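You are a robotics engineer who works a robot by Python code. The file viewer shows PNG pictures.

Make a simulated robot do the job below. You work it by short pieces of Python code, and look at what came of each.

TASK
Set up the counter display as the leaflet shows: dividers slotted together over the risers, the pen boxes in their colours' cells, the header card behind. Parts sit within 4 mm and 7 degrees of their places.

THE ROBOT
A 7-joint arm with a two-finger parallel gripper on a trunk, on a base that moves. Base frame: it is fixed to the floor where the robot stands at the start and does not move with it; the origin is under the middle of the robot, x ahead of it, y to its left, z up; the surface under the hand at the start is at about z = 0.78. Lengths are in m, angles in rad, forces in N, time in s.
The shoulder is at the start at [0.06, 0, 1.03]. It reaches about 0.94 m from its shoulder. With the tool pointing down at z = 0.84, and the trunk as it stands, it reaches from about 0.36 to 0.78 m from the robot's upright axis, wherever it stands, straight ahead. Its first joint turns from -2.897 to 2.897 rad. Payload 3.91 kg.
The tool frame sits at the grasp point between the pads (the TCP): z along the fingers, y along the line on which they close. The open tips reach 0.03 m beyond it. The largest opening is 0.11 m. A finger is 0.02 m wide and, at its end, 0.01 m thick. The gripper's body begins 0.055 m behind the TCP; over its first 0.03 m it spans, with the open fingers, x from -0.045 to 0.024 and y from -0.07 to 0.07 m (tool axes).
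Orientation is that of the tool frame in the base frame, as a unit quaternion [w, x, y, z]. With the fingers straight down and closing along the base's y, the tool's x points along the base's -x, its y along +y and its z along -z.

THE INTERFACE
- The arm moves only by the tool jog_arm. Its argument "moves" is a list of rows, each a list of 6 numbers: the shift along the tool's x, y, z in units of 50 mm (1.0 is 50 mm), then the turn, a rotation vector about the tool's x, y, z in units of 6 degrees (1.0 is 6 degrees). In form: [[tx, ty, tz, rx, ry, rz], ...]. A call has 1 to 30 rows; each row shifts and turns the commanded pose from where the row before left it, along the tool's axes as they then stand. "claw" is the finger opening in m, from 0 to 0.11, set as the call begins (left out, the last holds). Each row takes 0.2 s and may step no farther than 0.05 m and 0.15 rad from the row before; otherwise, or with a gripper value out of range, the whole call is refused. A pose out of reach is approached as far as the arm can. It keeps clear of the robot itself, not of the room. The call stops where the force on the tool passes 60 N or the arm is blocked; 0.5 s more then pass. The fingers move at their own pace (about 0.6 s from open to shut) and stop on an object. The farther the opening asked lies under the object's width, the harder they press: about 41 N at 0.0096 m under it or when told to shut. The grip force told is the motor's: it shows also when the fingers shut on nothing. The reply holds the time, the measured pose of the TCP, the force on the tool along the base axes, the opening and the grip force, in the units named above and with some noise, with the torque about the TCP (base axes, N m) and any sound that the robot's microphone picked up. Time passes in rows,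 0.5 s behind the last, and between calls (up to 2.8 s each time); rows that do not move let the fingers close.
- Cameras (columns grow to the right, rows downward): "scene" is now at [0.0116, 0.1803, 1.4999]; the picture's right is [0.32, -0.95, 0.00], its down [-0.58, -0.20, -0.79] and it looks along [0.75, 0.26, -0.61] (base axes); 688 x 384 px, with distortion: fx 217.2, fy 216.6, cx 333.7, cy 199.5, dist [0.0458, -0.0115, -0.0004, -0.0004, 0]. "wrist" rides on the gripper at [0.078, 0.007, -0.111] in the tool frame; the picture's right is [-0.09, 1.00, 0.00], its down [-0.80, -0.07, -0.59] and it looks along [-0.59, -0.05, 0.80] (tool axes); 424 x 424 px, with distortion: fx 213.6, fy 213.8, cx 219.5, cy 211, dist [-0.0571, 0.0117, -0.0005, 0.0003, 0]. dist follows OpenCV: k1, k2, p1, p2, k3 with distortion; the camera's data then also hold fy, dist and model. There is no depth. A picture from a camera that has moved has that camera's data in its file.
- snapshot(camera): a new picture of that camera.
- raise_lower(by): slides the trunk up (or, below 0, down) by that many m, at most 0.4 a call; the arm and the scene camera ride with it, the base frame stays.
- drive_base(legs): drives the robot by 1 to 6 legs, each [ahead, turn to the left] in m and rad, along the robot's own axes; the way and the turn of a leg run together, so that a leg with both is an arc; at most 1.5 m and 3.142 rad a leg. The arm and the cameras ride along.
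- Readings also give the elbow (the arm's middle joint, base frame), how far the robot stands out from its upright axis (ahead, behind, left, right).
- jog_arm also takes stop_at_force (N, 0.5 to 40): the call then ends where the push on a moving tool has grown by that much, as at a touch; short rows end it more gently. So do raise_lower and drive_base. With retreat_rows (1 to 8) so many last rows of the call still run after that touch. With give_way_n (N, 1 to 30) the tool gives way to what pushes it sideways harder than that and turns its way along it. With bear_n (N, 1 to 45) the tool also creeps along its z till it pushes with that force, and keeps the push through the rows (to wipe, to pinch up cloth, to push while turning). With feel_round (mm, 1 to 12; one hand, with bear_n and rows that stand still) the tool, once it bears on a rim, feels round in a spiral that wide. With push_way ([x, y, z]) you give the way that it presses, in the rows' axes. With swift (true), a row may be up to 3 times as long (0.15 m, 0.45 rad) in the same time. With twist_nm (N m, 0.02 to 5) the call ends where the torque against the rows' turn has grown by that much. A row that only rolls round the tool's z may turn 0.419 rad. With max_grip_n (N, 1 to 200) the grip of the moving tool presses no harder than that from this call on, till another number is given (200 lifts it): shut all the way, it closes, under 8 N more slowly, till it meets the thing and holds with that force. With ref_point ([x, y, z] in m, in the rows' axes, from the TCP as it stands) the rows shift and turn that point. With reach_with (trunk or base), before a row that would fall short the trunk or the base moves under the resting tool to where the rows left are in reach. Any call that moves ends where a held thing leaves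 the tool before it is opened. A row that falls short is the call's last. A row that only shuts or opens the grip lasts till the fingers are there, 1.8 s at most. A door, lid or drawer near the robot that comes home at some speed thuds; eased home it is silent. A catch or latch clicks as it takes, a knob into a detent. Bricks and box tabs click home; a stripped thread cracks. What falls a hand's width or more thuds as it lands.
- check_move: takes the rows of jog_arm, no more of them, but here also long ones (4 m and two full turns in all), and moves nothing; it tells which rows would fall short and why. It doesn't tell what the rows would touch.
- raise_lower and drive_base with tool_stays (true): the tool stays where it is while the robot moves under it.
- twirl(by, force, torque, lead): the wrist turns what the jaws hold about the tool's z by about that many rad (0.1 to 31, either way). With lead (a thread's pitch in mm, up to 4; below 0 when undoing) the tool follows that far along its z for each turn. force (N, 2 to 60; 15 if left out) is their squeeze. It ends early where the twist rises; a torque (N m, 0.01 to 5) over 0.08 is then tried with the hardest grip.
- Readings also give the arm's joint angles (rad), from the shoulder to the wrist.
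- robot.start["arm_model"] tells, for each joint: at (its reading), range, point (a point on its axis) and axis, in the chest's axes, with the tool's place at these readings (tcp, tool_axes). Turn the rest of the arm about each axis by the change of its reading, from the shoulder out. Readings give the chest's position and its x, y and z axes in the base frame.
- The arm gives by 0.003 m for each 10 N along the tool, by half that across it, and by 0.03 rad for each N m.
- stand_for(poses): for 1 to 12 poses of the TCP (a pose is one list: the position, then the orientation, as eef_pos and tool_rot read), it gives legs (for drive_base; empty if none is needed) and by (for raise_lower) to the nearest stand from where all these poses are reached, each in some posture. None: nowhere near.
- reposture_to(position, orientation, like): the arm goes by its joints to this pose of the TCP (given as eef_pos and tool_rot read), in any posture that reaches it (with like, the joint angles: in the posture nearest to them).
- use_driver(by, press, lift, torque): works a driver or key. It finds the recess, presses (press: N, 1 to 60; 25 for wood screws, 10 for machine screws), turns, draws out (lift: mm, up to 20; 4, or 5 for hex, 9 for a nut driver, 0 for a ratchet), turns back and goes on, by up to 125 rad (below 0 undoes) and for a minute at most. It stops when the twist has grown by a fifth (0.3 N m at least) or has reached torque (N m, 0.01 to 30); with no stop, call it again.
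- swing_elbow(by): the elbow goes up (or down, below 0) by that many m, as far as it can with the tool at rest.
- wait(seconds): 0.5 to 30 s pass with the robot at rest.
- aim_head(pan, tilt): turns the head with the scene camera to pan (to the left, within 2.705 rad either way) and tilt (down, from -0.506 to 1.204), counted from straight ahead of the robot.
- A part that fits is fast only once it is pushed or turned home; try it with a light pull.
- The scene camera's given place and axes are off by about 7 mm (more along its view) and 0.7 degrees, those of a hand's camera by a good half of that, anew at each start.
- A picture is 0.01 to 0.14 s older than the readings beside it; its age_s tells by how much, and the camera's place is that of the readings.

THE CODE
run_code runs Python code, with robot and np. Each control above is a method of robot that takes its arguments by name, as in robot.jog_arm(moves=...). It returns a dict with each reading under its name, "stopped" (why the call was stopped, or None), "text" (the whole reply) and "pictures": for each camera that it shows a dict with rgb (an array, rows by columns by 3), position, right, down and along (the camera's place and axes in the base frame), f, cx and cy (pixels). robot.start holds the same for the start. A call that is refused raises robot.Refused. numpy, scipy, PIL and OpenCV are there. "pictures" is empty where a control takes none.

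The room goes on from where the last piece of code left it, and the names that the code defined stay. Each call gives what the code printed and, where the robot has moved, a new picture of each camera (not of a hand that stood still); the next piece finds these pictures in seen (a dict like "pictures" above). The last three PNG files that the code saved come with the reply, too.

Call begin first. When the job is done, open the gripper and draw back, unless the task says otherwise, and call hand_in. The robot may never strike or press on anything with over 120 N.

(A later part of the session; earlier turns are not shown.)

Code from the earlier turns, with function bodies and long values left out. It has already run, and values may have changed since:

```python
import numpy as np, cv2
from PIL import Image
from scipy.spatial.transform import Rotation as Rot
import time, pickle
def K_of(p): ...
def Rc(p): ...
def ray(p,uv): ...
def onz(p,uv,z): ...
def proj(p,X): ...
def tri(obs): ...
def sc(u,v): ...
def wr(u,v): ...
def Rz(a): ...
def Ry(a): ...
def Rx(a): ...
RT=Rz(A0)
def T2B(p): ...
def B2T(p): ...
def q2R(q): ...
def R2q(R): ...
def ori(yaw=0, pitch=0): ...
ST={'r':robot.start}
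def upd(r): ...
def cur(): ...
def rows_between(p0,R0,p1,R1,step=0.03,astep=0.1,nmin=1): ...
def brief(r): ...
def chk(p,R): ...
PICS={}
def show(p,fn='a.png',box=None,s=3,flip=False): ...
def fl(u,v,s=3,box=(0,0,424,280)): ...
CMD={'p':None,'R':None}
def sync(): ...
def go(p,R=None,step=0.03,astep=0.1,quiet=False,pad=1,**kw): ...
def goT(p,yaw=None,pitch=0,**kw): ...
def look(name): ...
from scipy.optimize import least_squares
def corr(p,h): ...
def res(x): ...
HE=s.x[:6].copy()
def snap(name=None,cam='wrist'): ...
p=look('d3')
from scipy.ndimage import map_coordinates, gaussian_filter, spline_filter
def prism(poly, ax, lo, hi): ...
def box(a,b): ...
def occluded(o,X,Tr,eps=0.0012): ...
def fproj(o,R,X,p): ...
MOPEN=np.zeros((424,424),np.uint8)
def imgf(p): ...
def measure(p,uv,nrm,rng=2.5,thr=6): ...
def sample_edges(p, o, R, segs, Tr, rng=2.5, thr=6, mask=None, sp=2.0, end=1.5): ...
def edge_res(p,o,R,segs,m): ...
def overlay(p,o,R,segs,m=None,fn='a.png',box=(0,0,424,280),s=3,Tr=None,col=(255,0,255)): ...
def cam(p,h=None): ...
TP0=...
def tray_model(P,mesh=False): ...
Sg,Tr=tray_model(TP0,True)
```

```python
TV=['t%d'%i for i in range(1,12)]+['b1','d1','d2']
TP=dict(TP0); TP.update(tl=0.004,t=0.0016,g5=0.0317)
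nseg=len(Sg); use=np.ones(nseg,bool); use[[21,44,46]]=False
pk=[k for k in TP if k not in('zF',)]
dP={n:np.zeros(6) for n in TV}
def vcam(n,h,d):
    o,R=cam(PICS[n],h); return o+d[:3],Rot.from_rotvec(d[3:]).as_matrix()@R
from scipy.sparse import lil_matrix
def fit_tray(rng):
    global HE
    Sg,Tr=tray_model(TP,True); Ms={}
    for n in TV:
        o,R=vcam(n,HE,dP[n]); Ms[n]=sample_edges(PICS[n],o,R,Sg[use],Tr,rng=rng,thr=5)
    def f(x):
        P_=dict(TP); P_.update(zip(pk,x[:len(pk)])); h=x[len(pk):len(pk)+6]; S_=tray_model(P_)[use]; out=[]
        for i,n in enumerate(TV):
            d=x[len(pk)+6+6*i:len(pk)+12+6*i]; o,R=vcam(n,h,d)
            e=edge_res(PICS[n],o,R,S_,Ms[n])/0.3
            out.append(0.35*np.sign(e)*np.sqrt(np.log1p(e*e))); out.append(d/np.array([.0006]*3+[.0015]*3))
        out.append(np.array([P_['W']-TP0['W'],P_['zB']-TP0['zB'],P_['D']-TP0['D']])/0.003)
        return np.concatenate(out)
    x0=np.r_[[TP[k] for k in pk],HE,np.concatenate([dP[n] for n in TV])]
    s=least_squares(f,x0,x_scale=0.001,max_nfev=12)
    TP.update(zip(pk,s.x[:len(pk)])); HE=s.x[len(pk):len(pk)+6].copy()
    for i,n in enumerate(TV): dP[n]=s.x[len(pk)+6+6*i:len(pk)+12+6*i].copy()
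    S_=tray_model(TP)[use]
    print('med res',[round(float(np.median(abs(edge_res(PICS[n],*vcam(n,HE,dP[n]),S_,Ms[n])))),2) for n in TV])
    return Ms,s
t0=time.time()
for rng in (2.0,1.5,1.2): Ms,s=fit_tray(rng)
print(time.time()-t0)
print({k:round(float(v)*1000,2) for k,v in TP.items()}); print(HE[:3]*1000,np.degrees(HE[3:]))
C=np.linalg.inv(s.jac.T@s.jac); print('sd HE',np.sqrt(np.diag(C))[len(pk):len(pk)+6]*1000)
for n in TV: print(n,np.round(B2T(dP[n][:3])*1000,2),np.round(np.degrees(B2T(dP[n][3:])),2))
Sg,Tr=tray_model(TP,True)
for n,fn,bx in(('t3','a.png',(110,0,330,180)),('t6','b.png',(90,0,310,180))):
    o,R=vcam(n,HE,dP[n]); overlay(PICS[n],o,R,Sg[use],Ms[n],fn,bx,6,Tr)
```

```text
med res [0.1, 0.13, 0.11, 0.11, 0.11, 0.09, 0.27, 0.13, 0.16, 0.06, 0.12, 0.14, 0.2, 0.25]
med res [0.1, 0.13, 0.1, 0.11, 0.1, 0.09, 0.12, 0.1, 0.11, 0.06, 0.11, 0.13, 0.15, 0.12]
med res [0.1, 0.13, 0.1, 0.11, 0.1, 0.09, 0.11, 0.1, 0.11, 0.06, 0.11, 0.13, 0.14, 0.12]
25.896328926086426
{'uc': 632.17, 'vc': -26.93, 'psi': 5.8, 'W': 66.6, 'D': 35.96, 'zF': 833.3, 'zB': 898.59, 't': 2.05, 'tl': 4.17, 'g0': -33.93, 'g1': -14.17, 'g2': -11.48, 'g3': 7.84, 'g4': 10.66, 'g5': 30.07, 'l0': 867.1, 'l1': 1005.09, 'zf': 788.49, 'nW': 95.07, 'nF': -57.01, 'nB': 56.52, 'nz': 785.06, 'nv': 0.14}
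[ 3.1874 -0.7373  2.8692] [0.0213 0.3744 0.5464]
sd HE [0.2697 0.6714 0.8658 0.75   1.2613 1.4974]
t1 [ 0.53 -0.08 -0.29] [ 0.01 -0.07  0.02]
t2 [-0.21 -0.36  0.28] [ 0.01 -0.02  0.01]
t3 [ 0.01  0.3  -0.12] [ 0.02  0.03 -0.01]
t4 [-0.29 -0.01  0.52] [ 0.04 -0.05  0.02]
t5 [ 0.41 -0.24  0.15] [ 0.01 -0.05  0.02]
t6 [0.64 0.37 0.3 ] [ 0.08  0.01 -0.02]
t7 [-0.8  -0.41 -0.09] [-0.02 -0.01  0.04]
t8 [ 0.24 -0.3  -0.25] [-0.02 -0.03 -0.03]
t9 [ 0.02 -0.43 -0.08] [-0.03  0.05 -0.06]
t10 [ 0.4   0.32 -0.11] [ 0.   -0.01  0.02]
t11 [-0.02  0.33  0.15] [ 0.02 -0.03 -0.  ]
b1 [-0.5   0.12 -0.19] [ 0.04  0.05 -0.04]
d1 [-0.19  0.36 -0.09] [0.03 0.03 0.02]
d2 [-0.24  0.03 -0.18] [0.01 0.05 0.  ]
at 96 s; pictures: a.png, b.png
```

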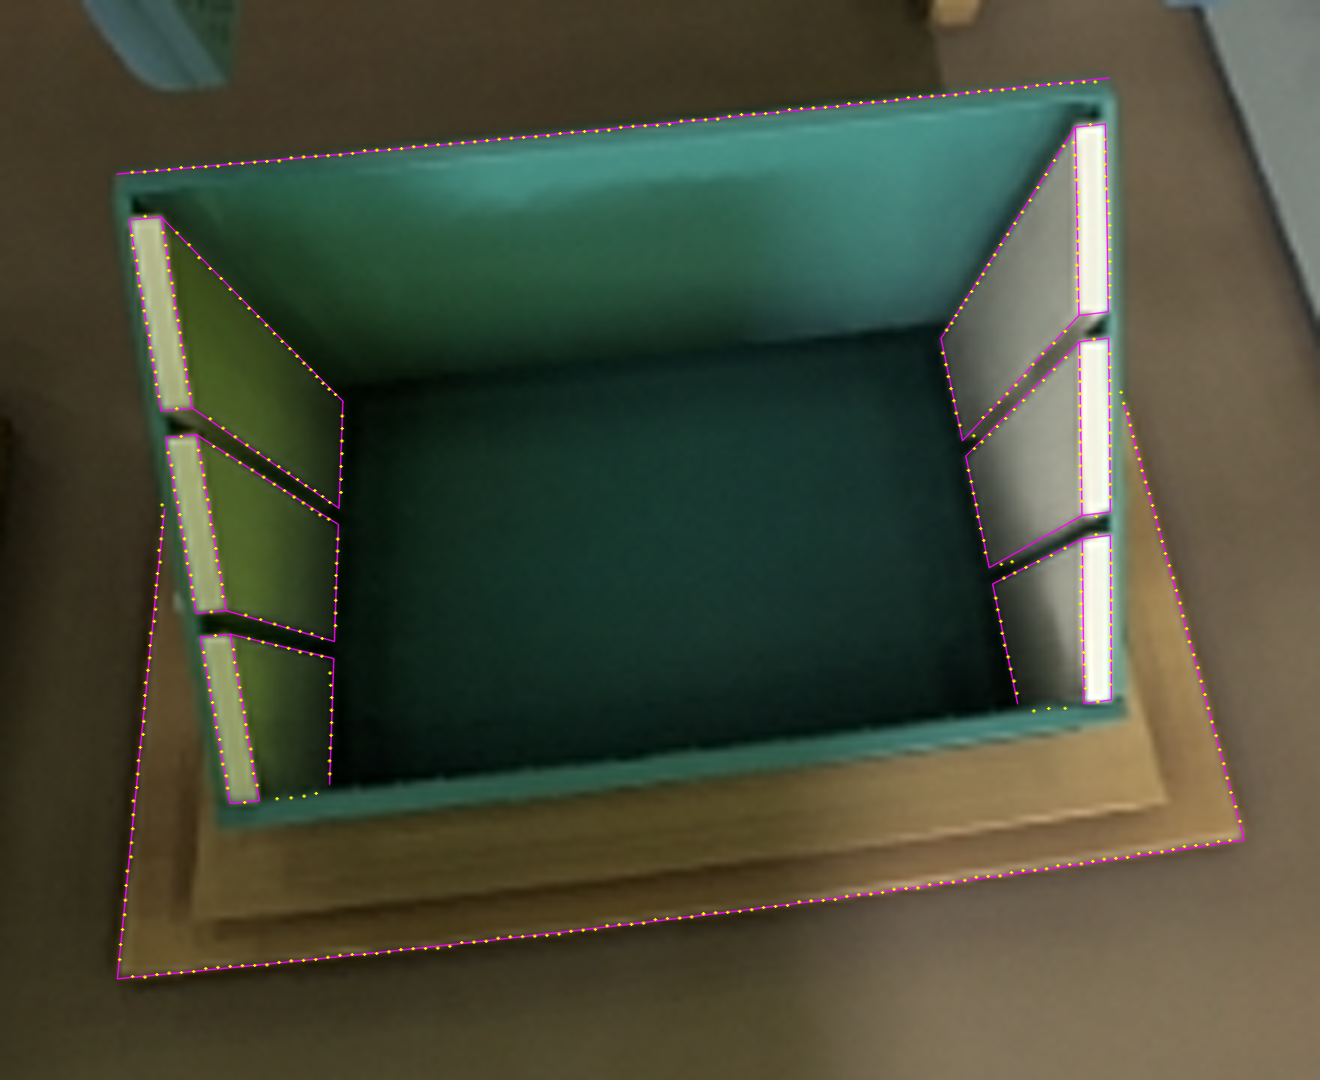

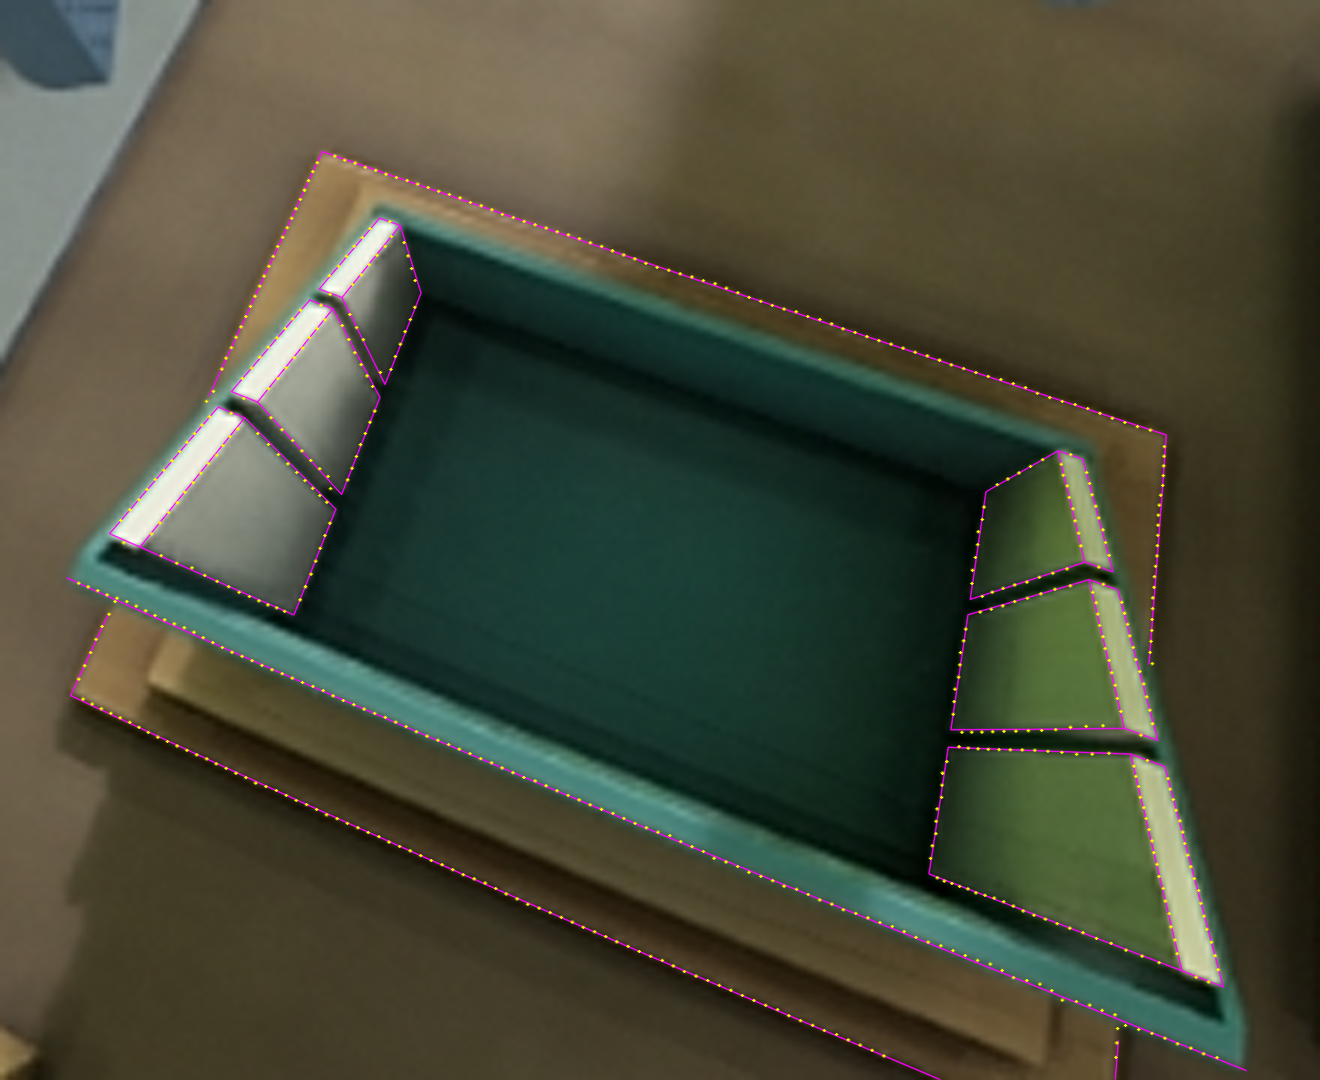

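```python
def analyse(src):
    Rm=Rot.from_matrix([PICS[n][src[1]].T@vcam(n,HE,dP[n])[1] for n in TV]).mean().as_matrix()
    A=[];b=[]
    for n in TV:
        o,R=vcam(n,HE,dP[n]); A.append(np.c_[R@Rm.T,np.eye(3)]); b.append(o-PICS[n][src[0]])
    A=np.vstack(A);b=np.concatenate(b); x=np.linalg.lstsq(A,b,rcond=None)[0]; e=B2T((b-A@x).reshape(-1,3))*1000
    print(src,x[:3]*1000,B2T(x[3:])*1000,'sd',e.std(0))
    for i,n in enumerate(TV): print('  ',n,np.round(e[i],1),np.round(np.degrees(B2T(Rot.from_matrix(vcam(n,HE,dP[n])[1]@Rm.T@PICS[n][src[1]].T).as_rotvec())),2))
    return Rm,x
Re,xe=analyse(('eef','R')); Rcm,xc=analyse(('cp','cR'))
print(Rot.from_matrix(Re.T@Rcm).as_rotvec())
```

```text
('eef', 'R') [  76.3657    9.7892 -109.71  ] [-1.4647  1.4392 -1.3218] sd [0.5977 0.6613 0.5515]
   t1 [-0.6  1.2  0.3] [-0.1   0.01  0.07]
   t2 [-0.8  0.1 -0.1] [0.04 0.08 0.01]
   t3 [ 0.3 -0.7  0.1] [-0.04  0.11  0.03]
   t4 [-0.5 -0.6  0.9] [-0.02 -0.   -0.13]
   t5 [-0.2 -0.1  0.4] [-0.05  0.01  0.09]
   t6 [-0.4 -0.2  0.5] [-0.01  0.02 -0.05]
   t7 [ 0.3  0.4 -0.6] [ 0.03 -0.18  0.11]
   t8 [-0.7  0.8  0.4] [-0.03 -0.18  0.06]
   t9 [ 0.5 -1.1  0.2] [-0.17  0.03 -0.09]
   t10 [ 0.5  0.2 -0.1] [0.05 0.02 0.  ]
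   t11 [-0.3 -1.1 -0.6] [ 0.07 -0.06 -0.05]
   b1 [1.2 0.9 0.5] [-0.04 -0.13 -0.15]
   d1 [ 0.8 -0.1 -1. ] [-0.07  0.09  0.04]
   d2 [-0.2  0.3 -0.9] [ 0.03  0.05 -0.01]
('cp', 'cR') [  76.9607   10.0245 -108.2509] [-0.7145  2.4923  1.0768] sd [1.2027 0.6341 0.5317]
   t1 [-0.6  0.6 -0.1] [0.18 0.16 0.25]
   t2 [-0.7  1.2 -1.5] [ 0.06 -0.1   0.24]
   t3 [-1.7  0.1  0.1] [0.19 0.04 0.23]
   t4 [ 0.3 -0.1 -0. ] [-0.01 -0.32 -0.11]
   t5 [ 0.3 -0.3  0. ] [ 0.19 -0.05 -0.15]
   t6 [-0.  -0.1 -0.1] [ 0.11 -0.29 -0.26]
   t7 [-0.2  0.2  0.1] [ 0.14 -0.06 -0.17]
   t8 [-0.  -0.5 -0.2] [-0.   -0.08  0.02]
   t9 [ 0.3 -0.4 -0.3] [-0.18 -0.01 -0.04]
   t10 [ 0.5 -0.1  1. ] [ 0.3  -0.33 -0.01]
   t11 [ 0.4 -0.9 -0. ] [-0.03 -0.07  0.02]
   b1 [3.7 1.4 0.4] [-0.14 -0.14 -0.08]
   d1 [-1.  -0.4 -0.2] [ 0.14 -0.1  -0.  ]
   d2 [-1.1 -0.6  0.7] [-0.04  0.11 -0.05]
[-0.0015 -0.0027  0.0029]
at 96 s; pictures: none, as the robot has not moved
```

```python
CT=np.array([0.0765,0.0098,-0.1095]); RCT=Re.copy()
def tcp_of(o,R):
    Rt=R@RCT.T; return o-Rt@CT,Rt
def pose(n):
    p=PICS[n]
    if 'loc' in p: return p['loc']
    return cam(p)
for n in TV: PICS[n]['loc']=vcam(n,HE,dP[n])
def triF(obs,s=3,box=(0,0,424,280)):
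    A=np.zeros((3,3));b=np.zeros(3);oo=[]
    for n,uv in obs.items():
        q=dict(PICS[n]); o,R=pose(n); q['position']=o; q['right'],q['down'],q['along']=R.T; oo.append((q,fl(*uv,s=s,box=box)))
    X,e=tri(oo); return B2T(X),np.round(np.abs(e).max(),1)
print('short TL',triF(dict(d1=(509,275),d2=(510,545),t9=(1106,371))))
print('short TR',triF(dict(d1=(838,242),d2=(921,494),d3=(537,188))))
print('short BL',triF(dict(d1=(529,349),d2=(535,632),d3=(568,529),t9=(1060,503))))
print('tall TL',triF(dict(d2=(508,313),d3=(284,510),t9=(988,210))))
print('tall TR',triF(dict(d2=(843,280),t1=(1247,137),t9=(1256,186))))
print('tall BL',triF(dict(d2=(535,450),d3=(381,551),t9=(954,371))))
print('slot bottoms short',triF(dict(d1=(598,295),d2=(622,568),t9=(1177,410))),triF(dict(d1=(673,288),d2=(715,557),t9=(1250,398))))
print('slot bottoms tall',triF(dict(d1=(582,123),d2=(600,345),t9=(1051,247),d3=(332,420))))
print('cross1 apex',triF(dict(d1=(548,438),d3=(767,408),t8=(1028,226),t1=(1228,520))),'front',triF(dict(d1=(575,697),d3=(891,442),t8=(1128,412),t1=(1201,760))))
print('cross2 apex',triF(dict(d1=(719,419),d3=(732,270),t8=(1064,169))),'front',triF(dict(d1=(732,674),d3=(851,326),t8=(1155,336))))
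print('cross3 apex',triF(dict(d1=(885,400),d3=(707,163),t8=(1095,125))),'front',triF(dict(d1=(884,652),d3=(819,236),t8=(1178,276))))
print('header BL',triF(dict(d3=(168,570),L1=(1042,622))),'plate',triF(dict(d1=(449,833),d3=(986,567),t8=(1164,585))))
print('riser tall',triF(dict(r1=(635,293),r2=(733,362))),triF(dict(r1=(638,342),r2=(692,401))),triF(dict(r1=(635,394),r2=(681,444))),triF(dict(r1=(262,361),r2=(469,174))),triF(dict(r1=(276,311),r2=(507,149))))
print('riser low',triF(dict(r1=(907,462),r2=(818,762))),triF(dict(r1=(933,521),r2=(780,837))),triF(dict(r1=(537,553),r2=(488,462))),triF(dict(r1=(546,622),r2=(447,509))))
# fingers overlay
fs=[]
for sg in(1,-1):
    y=sg*0.0551
    fs+=[[(-.01,y,.03),(.01,y,.03)],[(-.01,y,.03),(-.01,y,-.03)],[(.01,y,.03),(.01,y,-.03)],[(.01,y,.03),(.01,y+sg*.01,.03)],[(-.01,y,0),(.01,y,0)]]
overlay(PICS['r1'],CT,RCT,np.array(fs),None,'a.png',(30,150,400,280),4);
```

```text
short TL (array([ 0.647 , -0.1986,  0.8513]), np.float64(0.4))
short TR (array([ 0.6484, -0.326 ,  0.8507]), np.float64(0.3))
short BL (array([ 0.6455, -0.1993,  0.7879]), np.float64(1.0))
tall TL (array([ 0.7232, -0.198 ,  0.8723]), np.float64(0.8))
tall TR (array([ 0.7215, -0.3246,  0.8742]), np.float64(0.3))
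tall BL (array([ 0.7209, -0.199 ,  0.7865]), np.float64(1.2))
slot bottoms short (array([ 0.6456, -0.2316,  0.8309]), np.float64(0.5)) (array([ 0.6459, -0.2617,  0.831 ]), np.float64(0.2))
slot bottoms tall (array([ 0.7214, -0.2312,  0.852 ]), np.float64(0.8))
cross1 apex (array([ 0.5774, -0.213 ,  0.8733]), np.float64(0.9)) front (array([ 0.5153, -0.2132,  0.811 ]), np.float64(0.5))
cross2 apex (array([ 0.5781, -0.2628,  0.8732]), np.float64(0.6)) front (array([ 0.5163, -0.2632,  0.8119]), np.float64(0.6))
cross3 apex (array([ 0.578 , -0.3129,  0.8726]), np.float64(1.1)) front (array([ 0.5165, -0.3123,  0.812 ]), np.float64(0.5))
header BL (array([ 0.8088, -0.1985,  0.7859]), np.float64(0.3)) plate (array([ 0.4824, -0.1684,  0.7851]), np.float64(0.9))
riser tall (array([0.6226, 0.479 , 0.8317]), np.float64(0.2)) (array([0.6057, 0.4799, 0.831 ]), np.float64(0.2)) (array([0.6065, 0.48  , 0.7856]), np.float64(0.2)) (array([0.6137, 0.5988, 0.8231]), np.float64(0.5)) (array([0.6313, 0.5978, 0.8237]), np.float64(0.2))
riser low (array([0.567 , 0.4018, 0.8114]), np.float64(0.2)) (array([0.5499, 0.3998, 0.811 ]), np.float64(0.1)) (array([0.5544, 0.5148, 0.8065]), np.float64(0.0)) (array([0.537 , 0.5131, 0.8044]), np.float64(0.1))
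at 96 s; pictures: a.png
```

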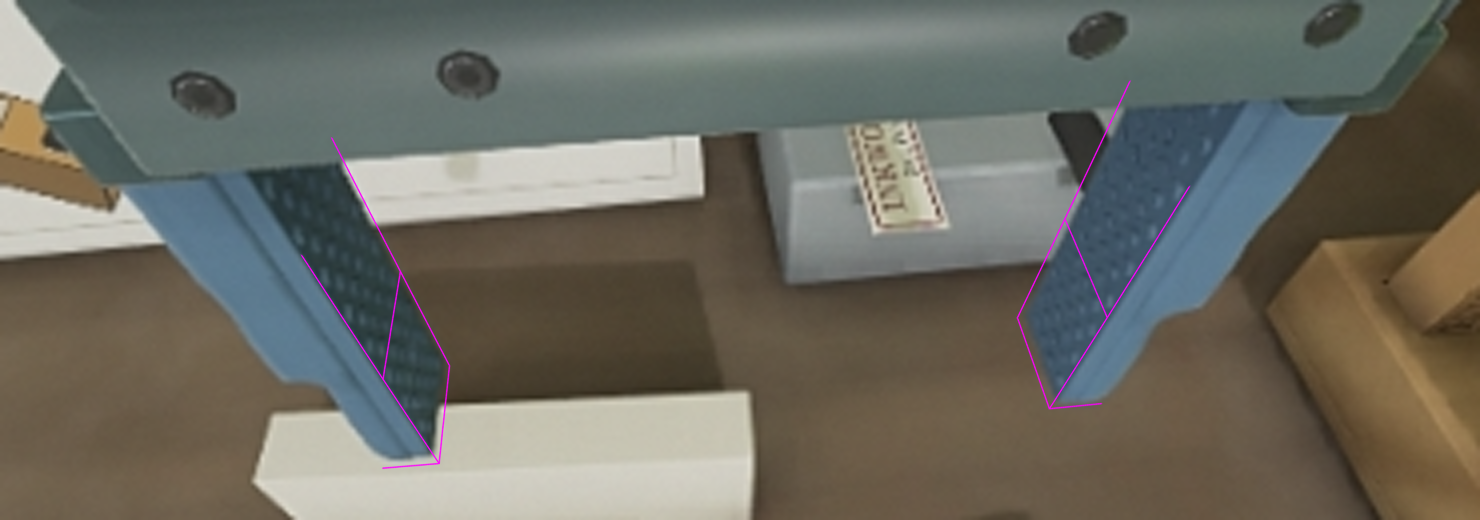

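```python
def ext_edges(poly,th,Rm,org,o,sil=True):
    # poly (n,2) ccw in local (x,z); thickness along local y. returns world segs, keep mask (silhouette or visible)
    poly=np.array(poly,float); n=len(poly); nx=np.roll(poly,-1,0); e=nx-poly; nr=np.c_[e[:,1],-e[:,0]]
    L=lambda P,y:np.c_[P[:,0],np.full(n,y),P[:,1]]
    S=np.concatenate([np.stack([L(poly,th/2),L(nx,th/2)],1),np.stack([L(poly,-th/2),L(nx,-th/2)],1),np.stack([L(poly,th/2),L(poly,-th/2)],1)])
    Sw=S@Rm.T+org
    if o is None: return Sw
    c=(o-org)@Rm; fs=((c[[0,2]]-poly)*nr).sum(1)>0; fp=c[1]>th/2; fm=c[1]<-th/2; fprev=np.roll(fs,1)
    keep=np.r_[fs!=fp,fs!=fm,fs!=fprev] if sil else np.r_[fs|fp,fs|fm,fs|fprev]
    return Sw,keep
def ext_mesh(poly,th,Rm,org): return prism(np.array(poly,float),1,-th/2,th/2)@Rm.T+org
def fitm(model,P0,free,views,rngs=(3,2,1.3),prior={},occ=None,sil=True,dpose=True,thr=6,quiet=False,zmin=None):
    # model(P)-> list of (poly,th,Rm,org)
    P=dict(P0); d={n:np.zeros(6) for n in views}
    def vc(n,dd):
        o,R=pose(n); return o+dd[:3],Rot.from_rotvec(dd[3:]).as_matrix()@R
    segs=lambda P_:np.concatenate([ext_edges(*m,None) for m in model(P_)])
    for rng in rngs:
        Ms={};Ks={}
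        for n in views:
            o,R=vc(n,d[n]); mm=model(P); Ks[n]=np.concatenate([ext_edges(*m,o,sil)[1] for m in mm])
            Ms[n]=sample_edges(PICS[n],o,R,segs(P)[Ks[n]],occ(P) if occ else None,rng=rng,thr=thr)
        def f(x):
            P_=dict(P);P_.update(zip(free,x)); S_=segs(P_); out=[]
            for i,n in enumerate(views):
                dd=x[len(free)+6*i:len(free)+6*i+6] if dpose else np.zeros(6); o,R=vc(n,dd)
                e=edge_res(PICS[n],o,R,S_[Ks[n]],Ms[n])/max(0.3,rng/5)
                out.append(0.4*np.sign(e)*np.sqrt(np.log1p(e*e)))
                if dpose: out.append(dd/np.array([.0002 if 'loc' in PICS[n] else .0004]*3+[.0007]*3))
            out.append(np.array([(P_[k]-P0[k])/prior.get(k,0.02) for k in free]))
            return np.concatenate(out)
        s=least_squares(f,np.r_[[P[k] for k in free],np.concatenate([d[n] for n in views]) if dpose else []],x_scale=0.001,max_nfev=15)
        P.update(zip(free,s.x))
        if dpose:
            for i,n in enumerate(views): d[n]=s.x[len(free)+6*i:len(free)+6*i+6]
    sd=np.sqrt(np.diag(np.linalg.inv(s.jac.T@s.jac)))
    if not quiet:
        print(' '.join('%s=%.2f(%.2f)'%(k,P[k]*1000,sd[i]*1000) for i,k in enumerate(free)))
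        print('  n,res',[(n,len(Ms[n][0]),round(float(np.median(abs(edge_res(PICS[n],*vc(n,d[n]),segs(P)[Ks[n]],Ms[n])))),2) if len(Ms[n][0]) else None) for n in views])
    FIT.clear(); FIT.update({n:(PICS[n],*vc(n,d[n]),segs(P)[Ks[n]],Ms[n]) for n in views})
    return {k:float(v) for k,v in P.items()}
FIT={}
def showfit(ns,fn='a.png',pad=12,size=640):
    ims=[]
    for n in ns:
        p,o,R,Sg_,m=FIT[n]; uv=m[2] if len(m[2]) else fproj(o,R,Sg_.reshape(-1,3),p)
        c=(uv.min(0)+uv.max(0))/2; h=int(min(211,(uv.max(0)-uv.min(0)).max()/2+pad)); c=np.clip(c,h,424-h).astype(int)
        s=max(1,int(round(size/(2*h)))); im=overlay(p,o,R,Sg_,m,None,(c[0]-h,c[1]-h,c[0]+h,c[1]+h),s)
        ims.append(cv2.resize(np.ascontiguousarray(im),(size,size)))
    while len(ims)%2 and len(ims)>2: ims.append(ims[0]*0)
    Image.fromarray(np.hstack(ims) if len(ims)<=2 else np.vstack([np.hstack(ims[i:i+2]) for i in range(0,len(ims),2)])).save(fn)
def longpoly(P):
    w=P['w'];H=P['H'];sw=P['sw'];sd=P['sd'];c=P['c'];cb=P['cb']
    pts=[(-w+cb,-H),(w-cb,-H),(w,-H+cb),(w,0)]
    for x in(P['sp'],0,-P['sp']): pts+=[(x+sw+c,0),(x+sw,-c*1.5),(x+sw,-sd),(x-sw,-sd),(x-sw,-c*1.5),(x-sw-c,0)]
    return pts+[(-w,0),(-w,-H+cb)]
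def longm(P): # local x along +v, y along -u ; origin top centre
    return [(longpoly(P),P['th'],RT@Rz(np.pi/2+P['yaw'])@Rx(P['lean'])@Ry(P['roll']),T2B([P['u'],P['v'],P['z']]))]
def tbox(a,b): return box(a,b)@RT.T
LS0=dict(u=0.6475,v=-0.2623,z=0.851,yaw=0.005,lean=0.0,roll=0.0,w=0.0637,H=0.064,th=0.002,sp=0.0305,sw=0.0014,sd=0.02,c=0.002,cb=0.002)
LT0=dict(LS0);LT0.update(u=0.7223,v=-0.2615,z=0.873,H=0.086)
holders=np.concatenate([tbox((0.637,-0.308,0.78),(0.657,-0.215,0.806)),tbox((0.712,-0.308,0.78),(0.732,-0.215,0.806))])
fr=['u','v','z','yaw','lean','roll','w','H','th','sp','sw','sd']
pr=dict(th=0.0005,roll=0.005,sw=0.0005)
VS=['d1','d2','d3','t1','t2','t3','t6','t9','t11']
LS=fitm(longm,LS0,fr,VS,prior=pr,occ=lambda P:holders); showfit(['d1','d2','d3','t9'],'a.png')
LT=fitm(longm,LT0,fr,['d1','d2','d3','t1','t3','t8','t9','t11'],prior=pr,occ=lambda P:holders); showfit(['d1','d2','d3','t9'],'b.png')
```

```text
u=647.03(0.17) v=-262.01(0.26) z=851.40(0.40) yaw=5.81(1.55) lean=3.70(3.33) roll=-1.91(3.28) w=63.48(0.19) H=65.54(0.72) th=1.61(0.17) sp=30.68(0.23) sw=1.51(0.18) sd=19.43(19.85)
  n,res [('d1', 74, 0.13), ('d2', 97, 0.12), ('d3', 58, 0.17), ('t1', 73, 0.09), ('t2', 56, 0.13), ('t3', 49, 0.09), ('t6', 71, 0.26), ('t9', 61, 0.13), ('t11', 55, 0.1)]
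u=721.97(0.29) v=-261.59(0.28) z=873.43(0.39) yaw=6.06(2.68) lean=11.55(4.41) roll=-2.69(2.86) w=63.25(0.19) H=86.04(0.97) th=1.61(0.27) sp=30.59(0.21) sw=1.37(0.18) sd=19.26(19.99)
  n,res [('d1', 37, 0.13), ('d2', 105, 0.11), ('d3', 48, 0.16), ('t1', 58, 0.1), ('t3', 91, 0.17), ('t8', 33, 0.17), ('t9', 96, 0.18), ('t11', 50, 0.14)]
at 96 s; pictures: a.png, b.png
```

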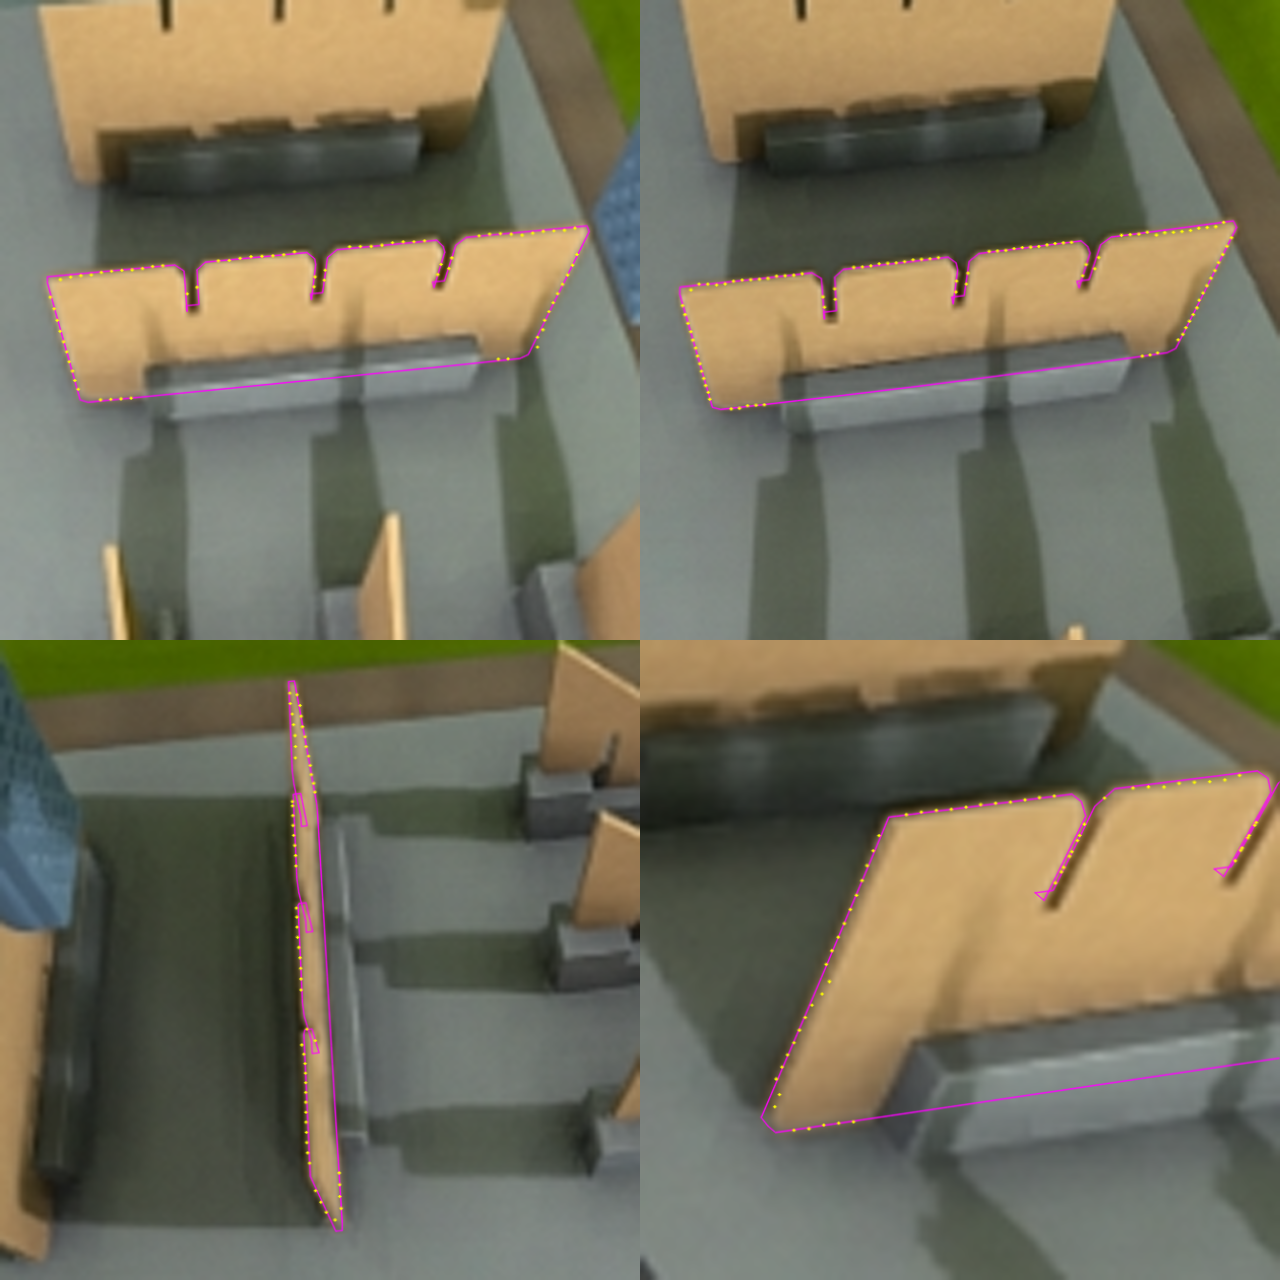

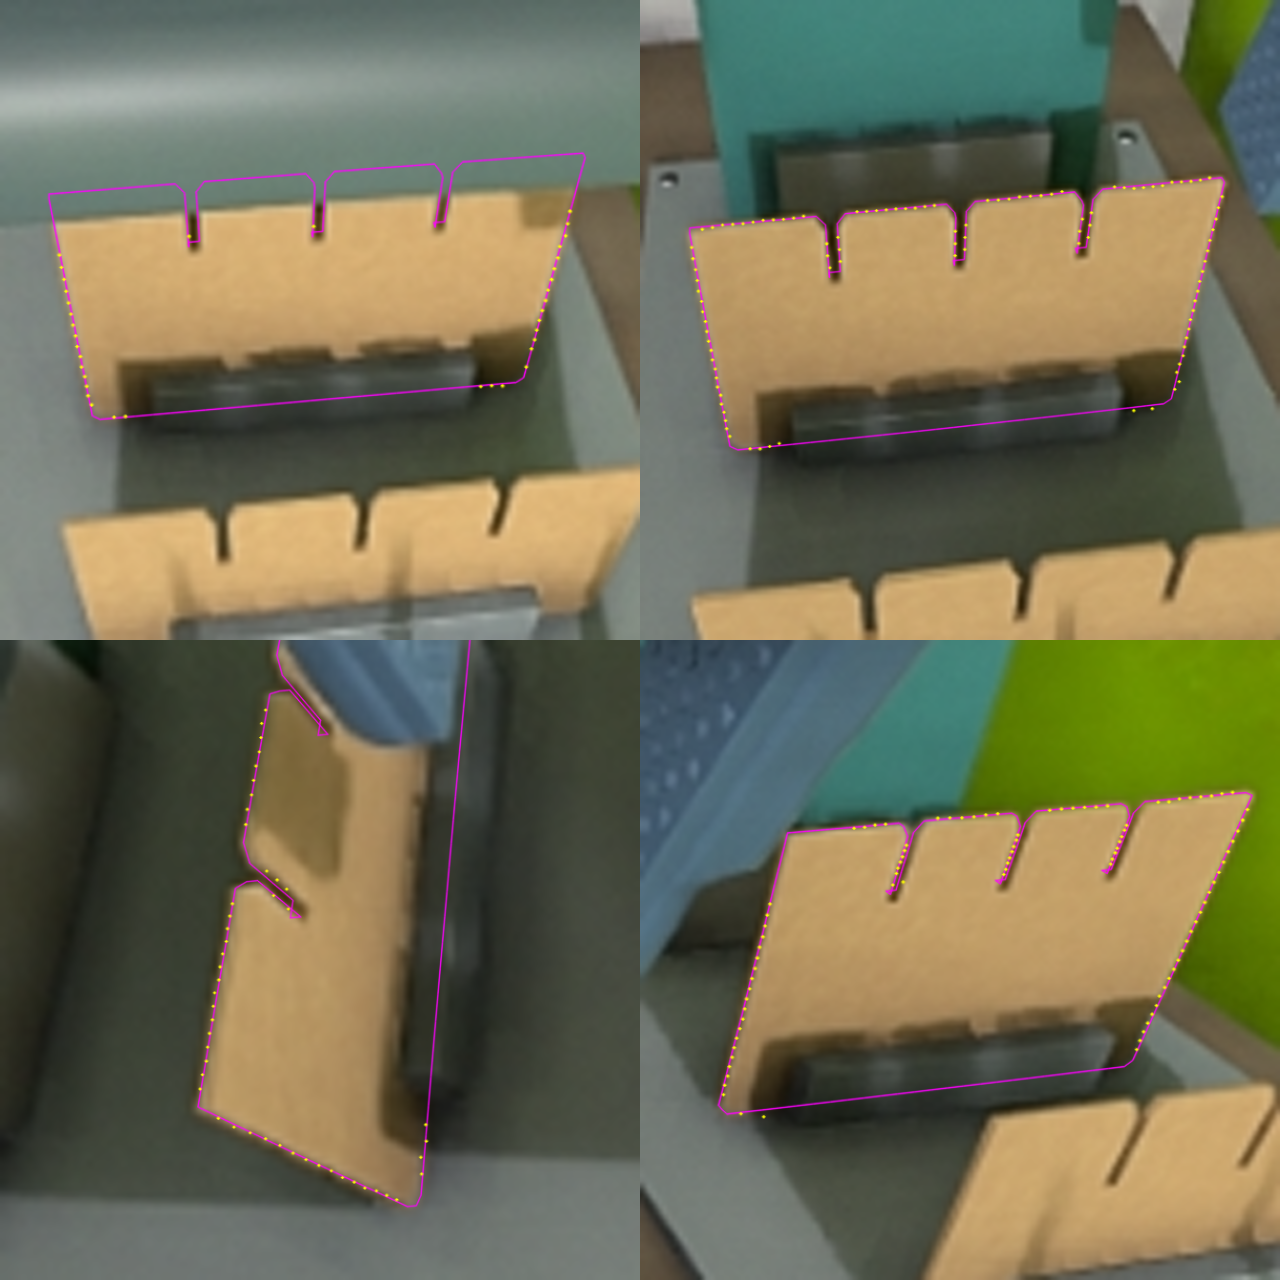

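```python
def toolray(uv):
    q=dict(PICS['r1']); q['position']=CT; q['right'],q['down'],q['along']=RCT.T; return ray(q,uv)
def ontoolx(uv,x=0.01):
    d=toolray(uv); return CT+d*((x-CT[0])/d[:,0])[:,None]
bx=(30,150,400,280)
print(ontoolx([fl(*a,s=4,box=bx) for a in [(1055,403),(1100,401),(1112,388),(1158,318),(1200,306),(1243,243),(1310,155),(1343,116),(1235,105)]])*1000)
print(ontoolx([fl(*a,s=4,box=bx) for a in [(433,455),(397,459),(372,446),(325,385),(288,380),(222,293),(125,186),(245,172)]])*1000)
def boxm(P): # local x along +v (length), thickness along u; origin top centre
    return [([(-P['w'],-P['H']),(P['w'],-P['H']),(P['w'],0),(-P['w'],0)],P['th'],RT@Rz(np.pi/2+P['yaw'])@Rx(P.get('lean',0))@Ry(P.get('roll',0)),T2B([P['u'],P['v'],P['z']]))]
R1=fitm(boxm,dict(u=0.618,v=0.539,z=0.827,yaw=-0.07,w=0.0595,H=0.044,th=0.0175),['u','v','z','yaw','w','H','th'],['r1','r2','r3'],rngs=(6,4,2,1.3),prior=dict(yaw=0.1)); showfit(['r1','r2','r3'],'a.png')
R2=fitm(boxm,dict(u=0.552,v=0.457,z=0.805,yaw=0.11,w=0.0595,H=0.022,th=0.0175),['u','v','z','yaw','w','H','th'],['r1','r2','r3'],rngs=(6,4,2,1.3),prior=dict(yaw=0.1)); showfit(['r1','r2','r3'],'b.png')
```

```text
[[ 10.     -55.6568  28.0952]
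 [ 10.     -64.5288  29.075 ]
 [ 10.     -65.0385  24.3001]
 [ 10.     -64.1475   1.6197]
 [ 10.     -70.0291  -0.8435]
 [ 10.     -69.1812 -16.6493]
 [ 10.     -69.3121 -34.2278]
 [ 10.     -69.8418 -40.7679]
 [ 10.     -54.595  -43.6895]]
[[ 10.      55.138   26.6338]
 [ 10.      61.5205  27.0417]
 [ 10.      63.9399  21.3653]
 [ 10.      63.8389   0.447 ]
 [ 10.      68.4394  -1.7951]
 [ 10.      67.6681 -23.7789]
 [ 10.      68.7038 -43.8755]
 [ 10.      55.3542 -44.4546]]
u=619.75(0.57) v=539.69(0.40) z=823.86(1.31) yaw=-43.62(1.34) w=59.17(0.41) H=44.29(0.67) th=18.21(0.23)
  n,res [('r1', 120, 0.08), ('r2', 122, 0.04), ('r3', 182, 0.04)]
u=552.45(0.26) v=456.71(0.36) z=805.74(1.46) yaw=116.69(1.16) w=58.07(0.41) H=20.02(2.15) th=18.23(0.17)
  n,res [('r1', 141, 0.09), ('r2', 169, 0.05), ('r3', 124, 0.2)]
at 96 s; pictures: a.png, b.png
```

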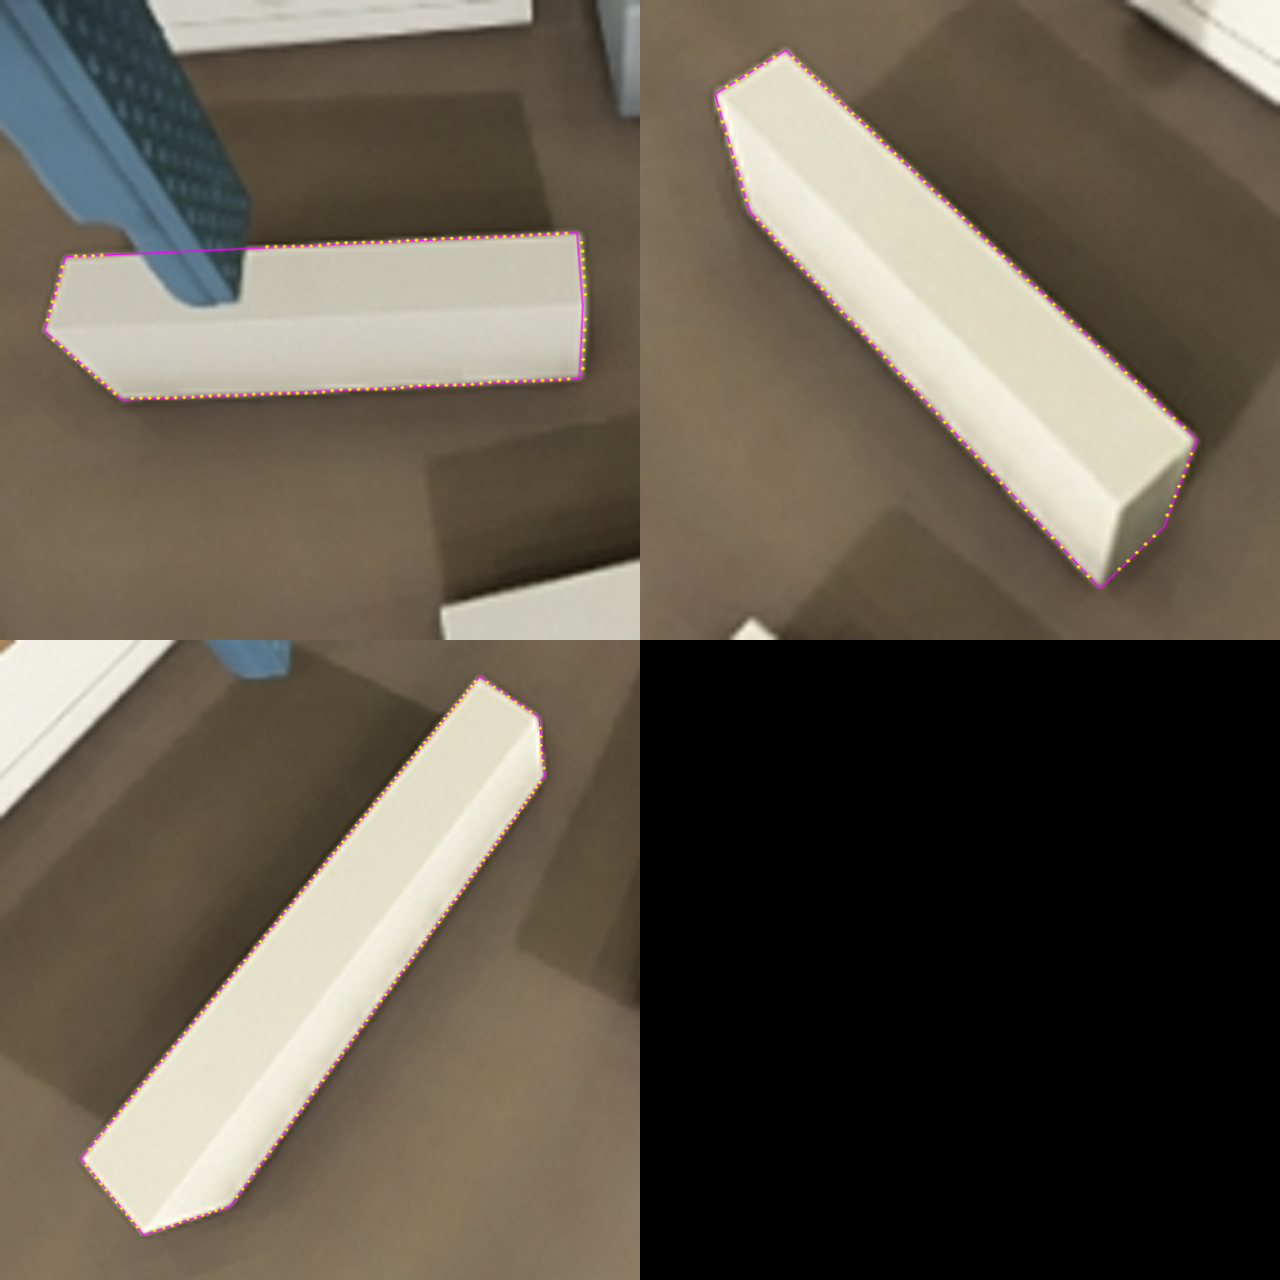

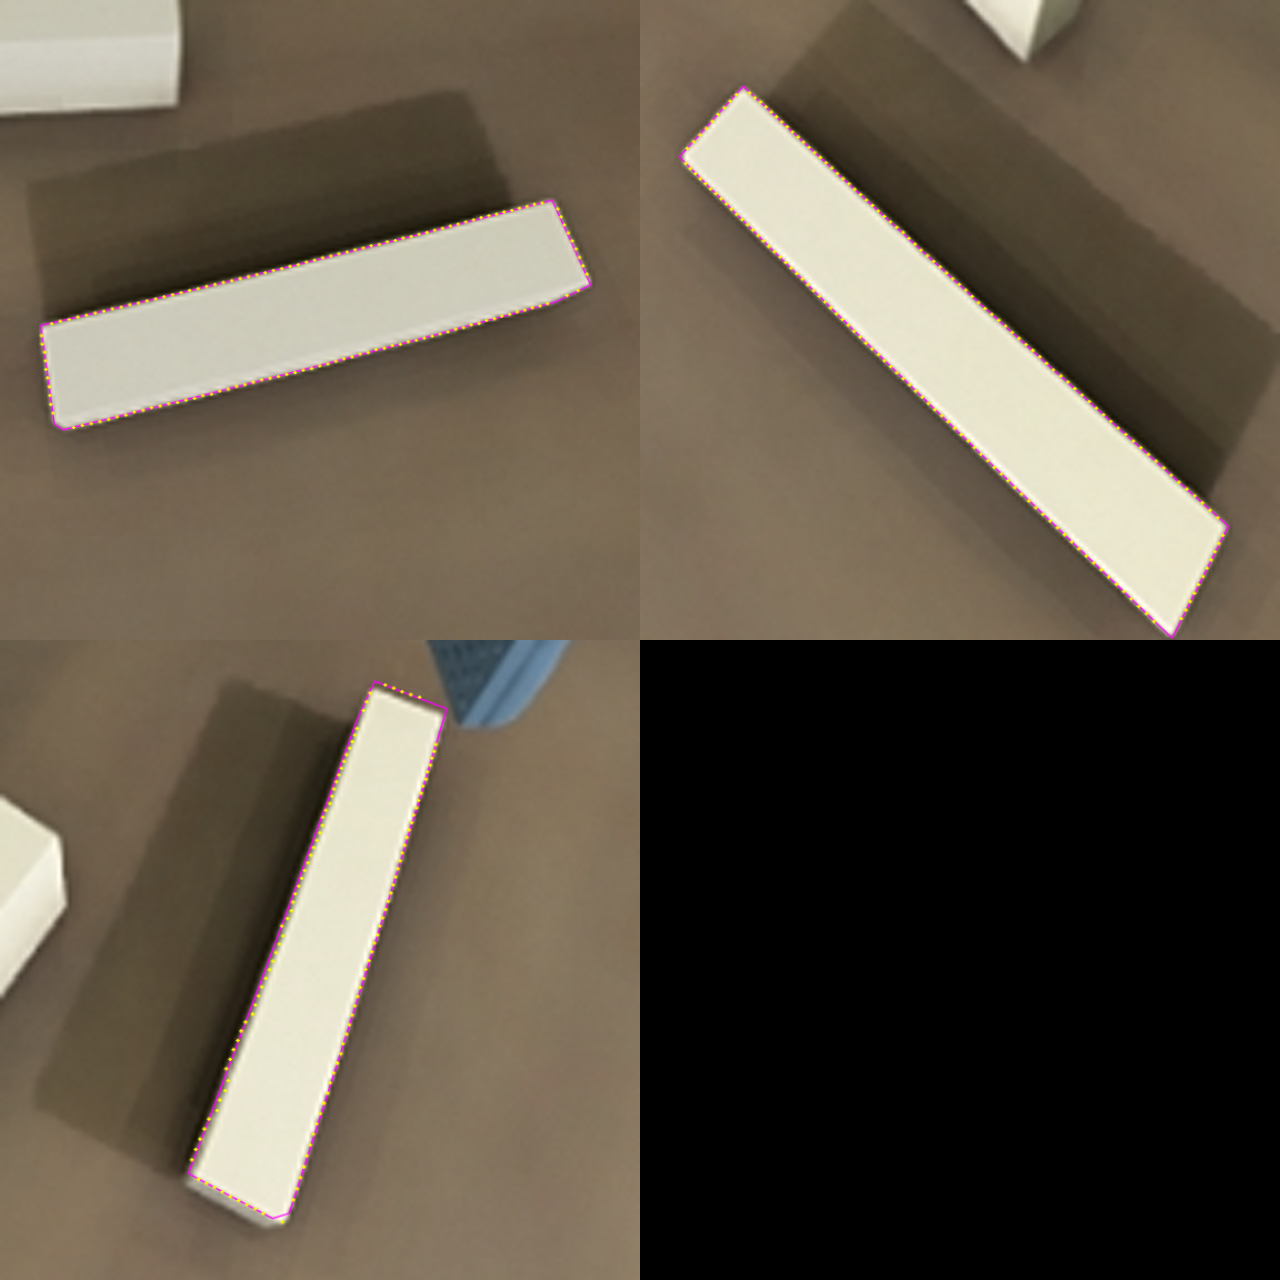

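```python
PSI=TP['psi']; RY=RT@Rz(PSI); OY=T2B([TP['uc'],TP['vc'],0])
def Y2B(p): return RY@np.array(p,float)+OY
def B2Y(p): return (np.array(p,float)-OY)@RY
WP=PICS['r1']
def gmask(gap,extra=None,grow=3):
    m=np.zeros((424,424),np.uint8)
    cv2.fillPoly(m,[np.array([(0,300),(20,285),(45,257),(386,234),(400,285),(424,295),(424,424),(0,424)])],1)
    bs=[]
    for sg in(1,-1):
        bs+=[((-.01,sg*gap/2,0),(.01,sg*(gap/2+.01),.029)),((-.01,sg*gap/2,-.05),(.01,sg*(gap/2+.015),0.001)),((-.012,sg*gap/2,-.06),(.02,sg*(gap/2+.018),-.048))]
    vs=[box(a,b).reshape(-1,3) for a,b in bs]+(extra or [])
    for V in vs:
        cv2.fillConvexPoly(m,cv2.convexHull(np.round(fproj(CT,RCT,V,WP)).astype(np.int32)),1)
    return cv2.dilate(m,np.ones((2*grow+1,2*grow+1),np.uint8))
TSEG,TMESH=tray_model(TP,True); TSEG=TSEG[use]
INTRAY=[]   # meshes of placed parts
HELD={'V':None}
def locate(n,rngs=(2.0,1.3,1.0),quiet=False,segs=None):
    p=PICS[n]; o0,R0=cam(p); d=np.zeros(6); Tr=np.concatenate([TMESH]+INTRAY); segs=TSEG if segs is None else segs
    vc=lambda d:(o0+d[:3],Rot.from_rotvec(d[3:]).as_matrix()@R0)
    for rng in rngs:
        m=sample_edges(p,*vc(d),segs,Tr,rng=rng,thr=5)
        def f(x):
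            e=edge_res(p,*vc(x),segs,m)/max(0.3,rng/4)
            return np.r_[0.4*np.sign(e)*np.sqrt(np.log1p(e*e)),x/np.array([.0005]*3+[.0008]*3)]
        s=least_squares(f,d,x_scale=0.001); d=s.x
    p['loc']=vc(d); FIT[n]=(p,*vc(d),segs,m)
    if not quiet: print('loc',n,'n',len(m[0]),'res',round(float(np.median(abs(edge_res(p,*vc(d),segs,m)))),2),'d',np.round(B2T(d[:3])*1000,2),np.round(np.degrees(B2T(d[3:])),2))
def look(name,loc=False,wait=0.5,resync=True,quiet=False):
    if wait: upd(robot.wait(seconds=wait))
    p=snap(name); p['mask']=gmask(p['gap'],HELD['V'])
    if loc: locate(name,quiet=quiet)
    t,R=tcp_of(*pose(name)); p['tcp']=(t,R)
    if not quiet: print('look',name,'T',np.round(B2T(t)*1000,1),'Y',np.round(B2Y(t)*1000,1),'vs cmd',np.round(B2T(t-CMD['p'])*1000,1),np.round(np.degrees(B2T(Rot.from_matrix(R@CMD['R'].T).as_rotvec())),2),'F',ST['r'].get('mean force'))
    if resync: CMD['p'],CMD['R']=t,R
    return p
def claw(g,n=4,**kw):
    r=upd(robot.jog_arm(moves=[[0.]*6]*n,claw=g,**kw)); print('claw',g,'gap',r['finger_gap'],'gf',r['gripper_force'],'F',np.round(B2T(r.get('mean force',r['ft_force'])),1),r['stopped'],extra(r)); return r
KNOWN=('t:','eef_pos','tool_rot','ft_','mean force','finger_gap','gripper_force','joint angles','elbow','joints allow','trunk travel','robot x','stands out','chest','head pan')
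def extra(r): return [l for l in r['text'].split('\n') if not l.startswith(KNOWN)]
def go(p,R=None,step=0.03,astep=0.1,quiet=False,pad=1,**kw):
    p=np.array(p,float); p0,R0=CMD['p'],CMD['R']
    if R is None: R=R0
    rows=rows_between(p0,R0,p,R,step,astep)+[[0.]*6]*pad
    for i in range(0,len(rows),30):
        r=upd(robot.jog_arm(moves=rows[i:i+30],**kw))
        if r['stopped']: break
    if r['stopped']: sync(); CMD['p']=CMD['p']+EB
    else: CMD['p'],CMD['R']=p,R
    ex=extra(r)
    if not quiet or ex or r['stopped']:
        p1,R1=cur(); print('t',r['t'],'T',np.round(B2T(p1+EB)*1000,1),'err',np.round(B2T(p1+EB-p)*1000,1),'F',np.round(B2T(r.get('mean force',r['ft_force'])),1),'M',np.round(B2T(r['ft_torque']),2),'gap',r['finger_gap'],r['stopped'] or '',ex or '')
    return r
EB=xe[3:].copy()
look('x0')
goT([0.66,-0.24,0.96],-np.pi/2+PSI,claw=0.024)
goT([LT['u'],LT['v'],0.925],-np.pi/2+PSI)
p=look('g1'); print(ST['r']['joint angles'])
LT1=fitm(longm,LT,['u','v','yaw','lean'],['g1'],occ=lambda P:holders,dpose=False,rngs=(2,1.3),prior=dict(lean=0.01)); showfit(['g1'],'a.png',size=900)
show(p,'b.png',flip=True,box=(0,0,424,280))
```

```text
look x0 T [ 619.3 -227.8  960.4] Y [ -14.  -200.8  960.4] vs cmd [-0.7  2.2  0.4] [ 0.06 -0.33 -0.35] F [-0.04, -0.33, -0.08]
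t 97.8 T [ 657.4 -239.7  959.1] err [-2.6  0.3 -0.9] F [-0.2 -0.2 -0.4] M [-0.03 -0.01 -0.05] gap 0.0245  
t 99.0 T [ 720.8 -260.7  924.8] err [-1.2  0.9 -0.2] F [ 0.3 -0.2  1. ] M [ 0.05 -0.04  0.  ] gap 0.0245  
look g1 T [ 722.4 -259.7  925.5] Y [  88.9 -233.3  925.5] vs cmd [0.4 1.9 0.5] [0.07 0.18 0.14] F [-0.37, 0.28, -0.34]
[0.171, 0.923, -0.686, 1.236, 0.576, 1.178, 0.702]
u=723.20(0.09) v=-261.63(1.63) yaw=4.60(2.09) lean=28.88(5.77)
  n,res [('g1', 95, 0.16)]
at 99 s; pictures: scene, wrist, a.png, b.png
```

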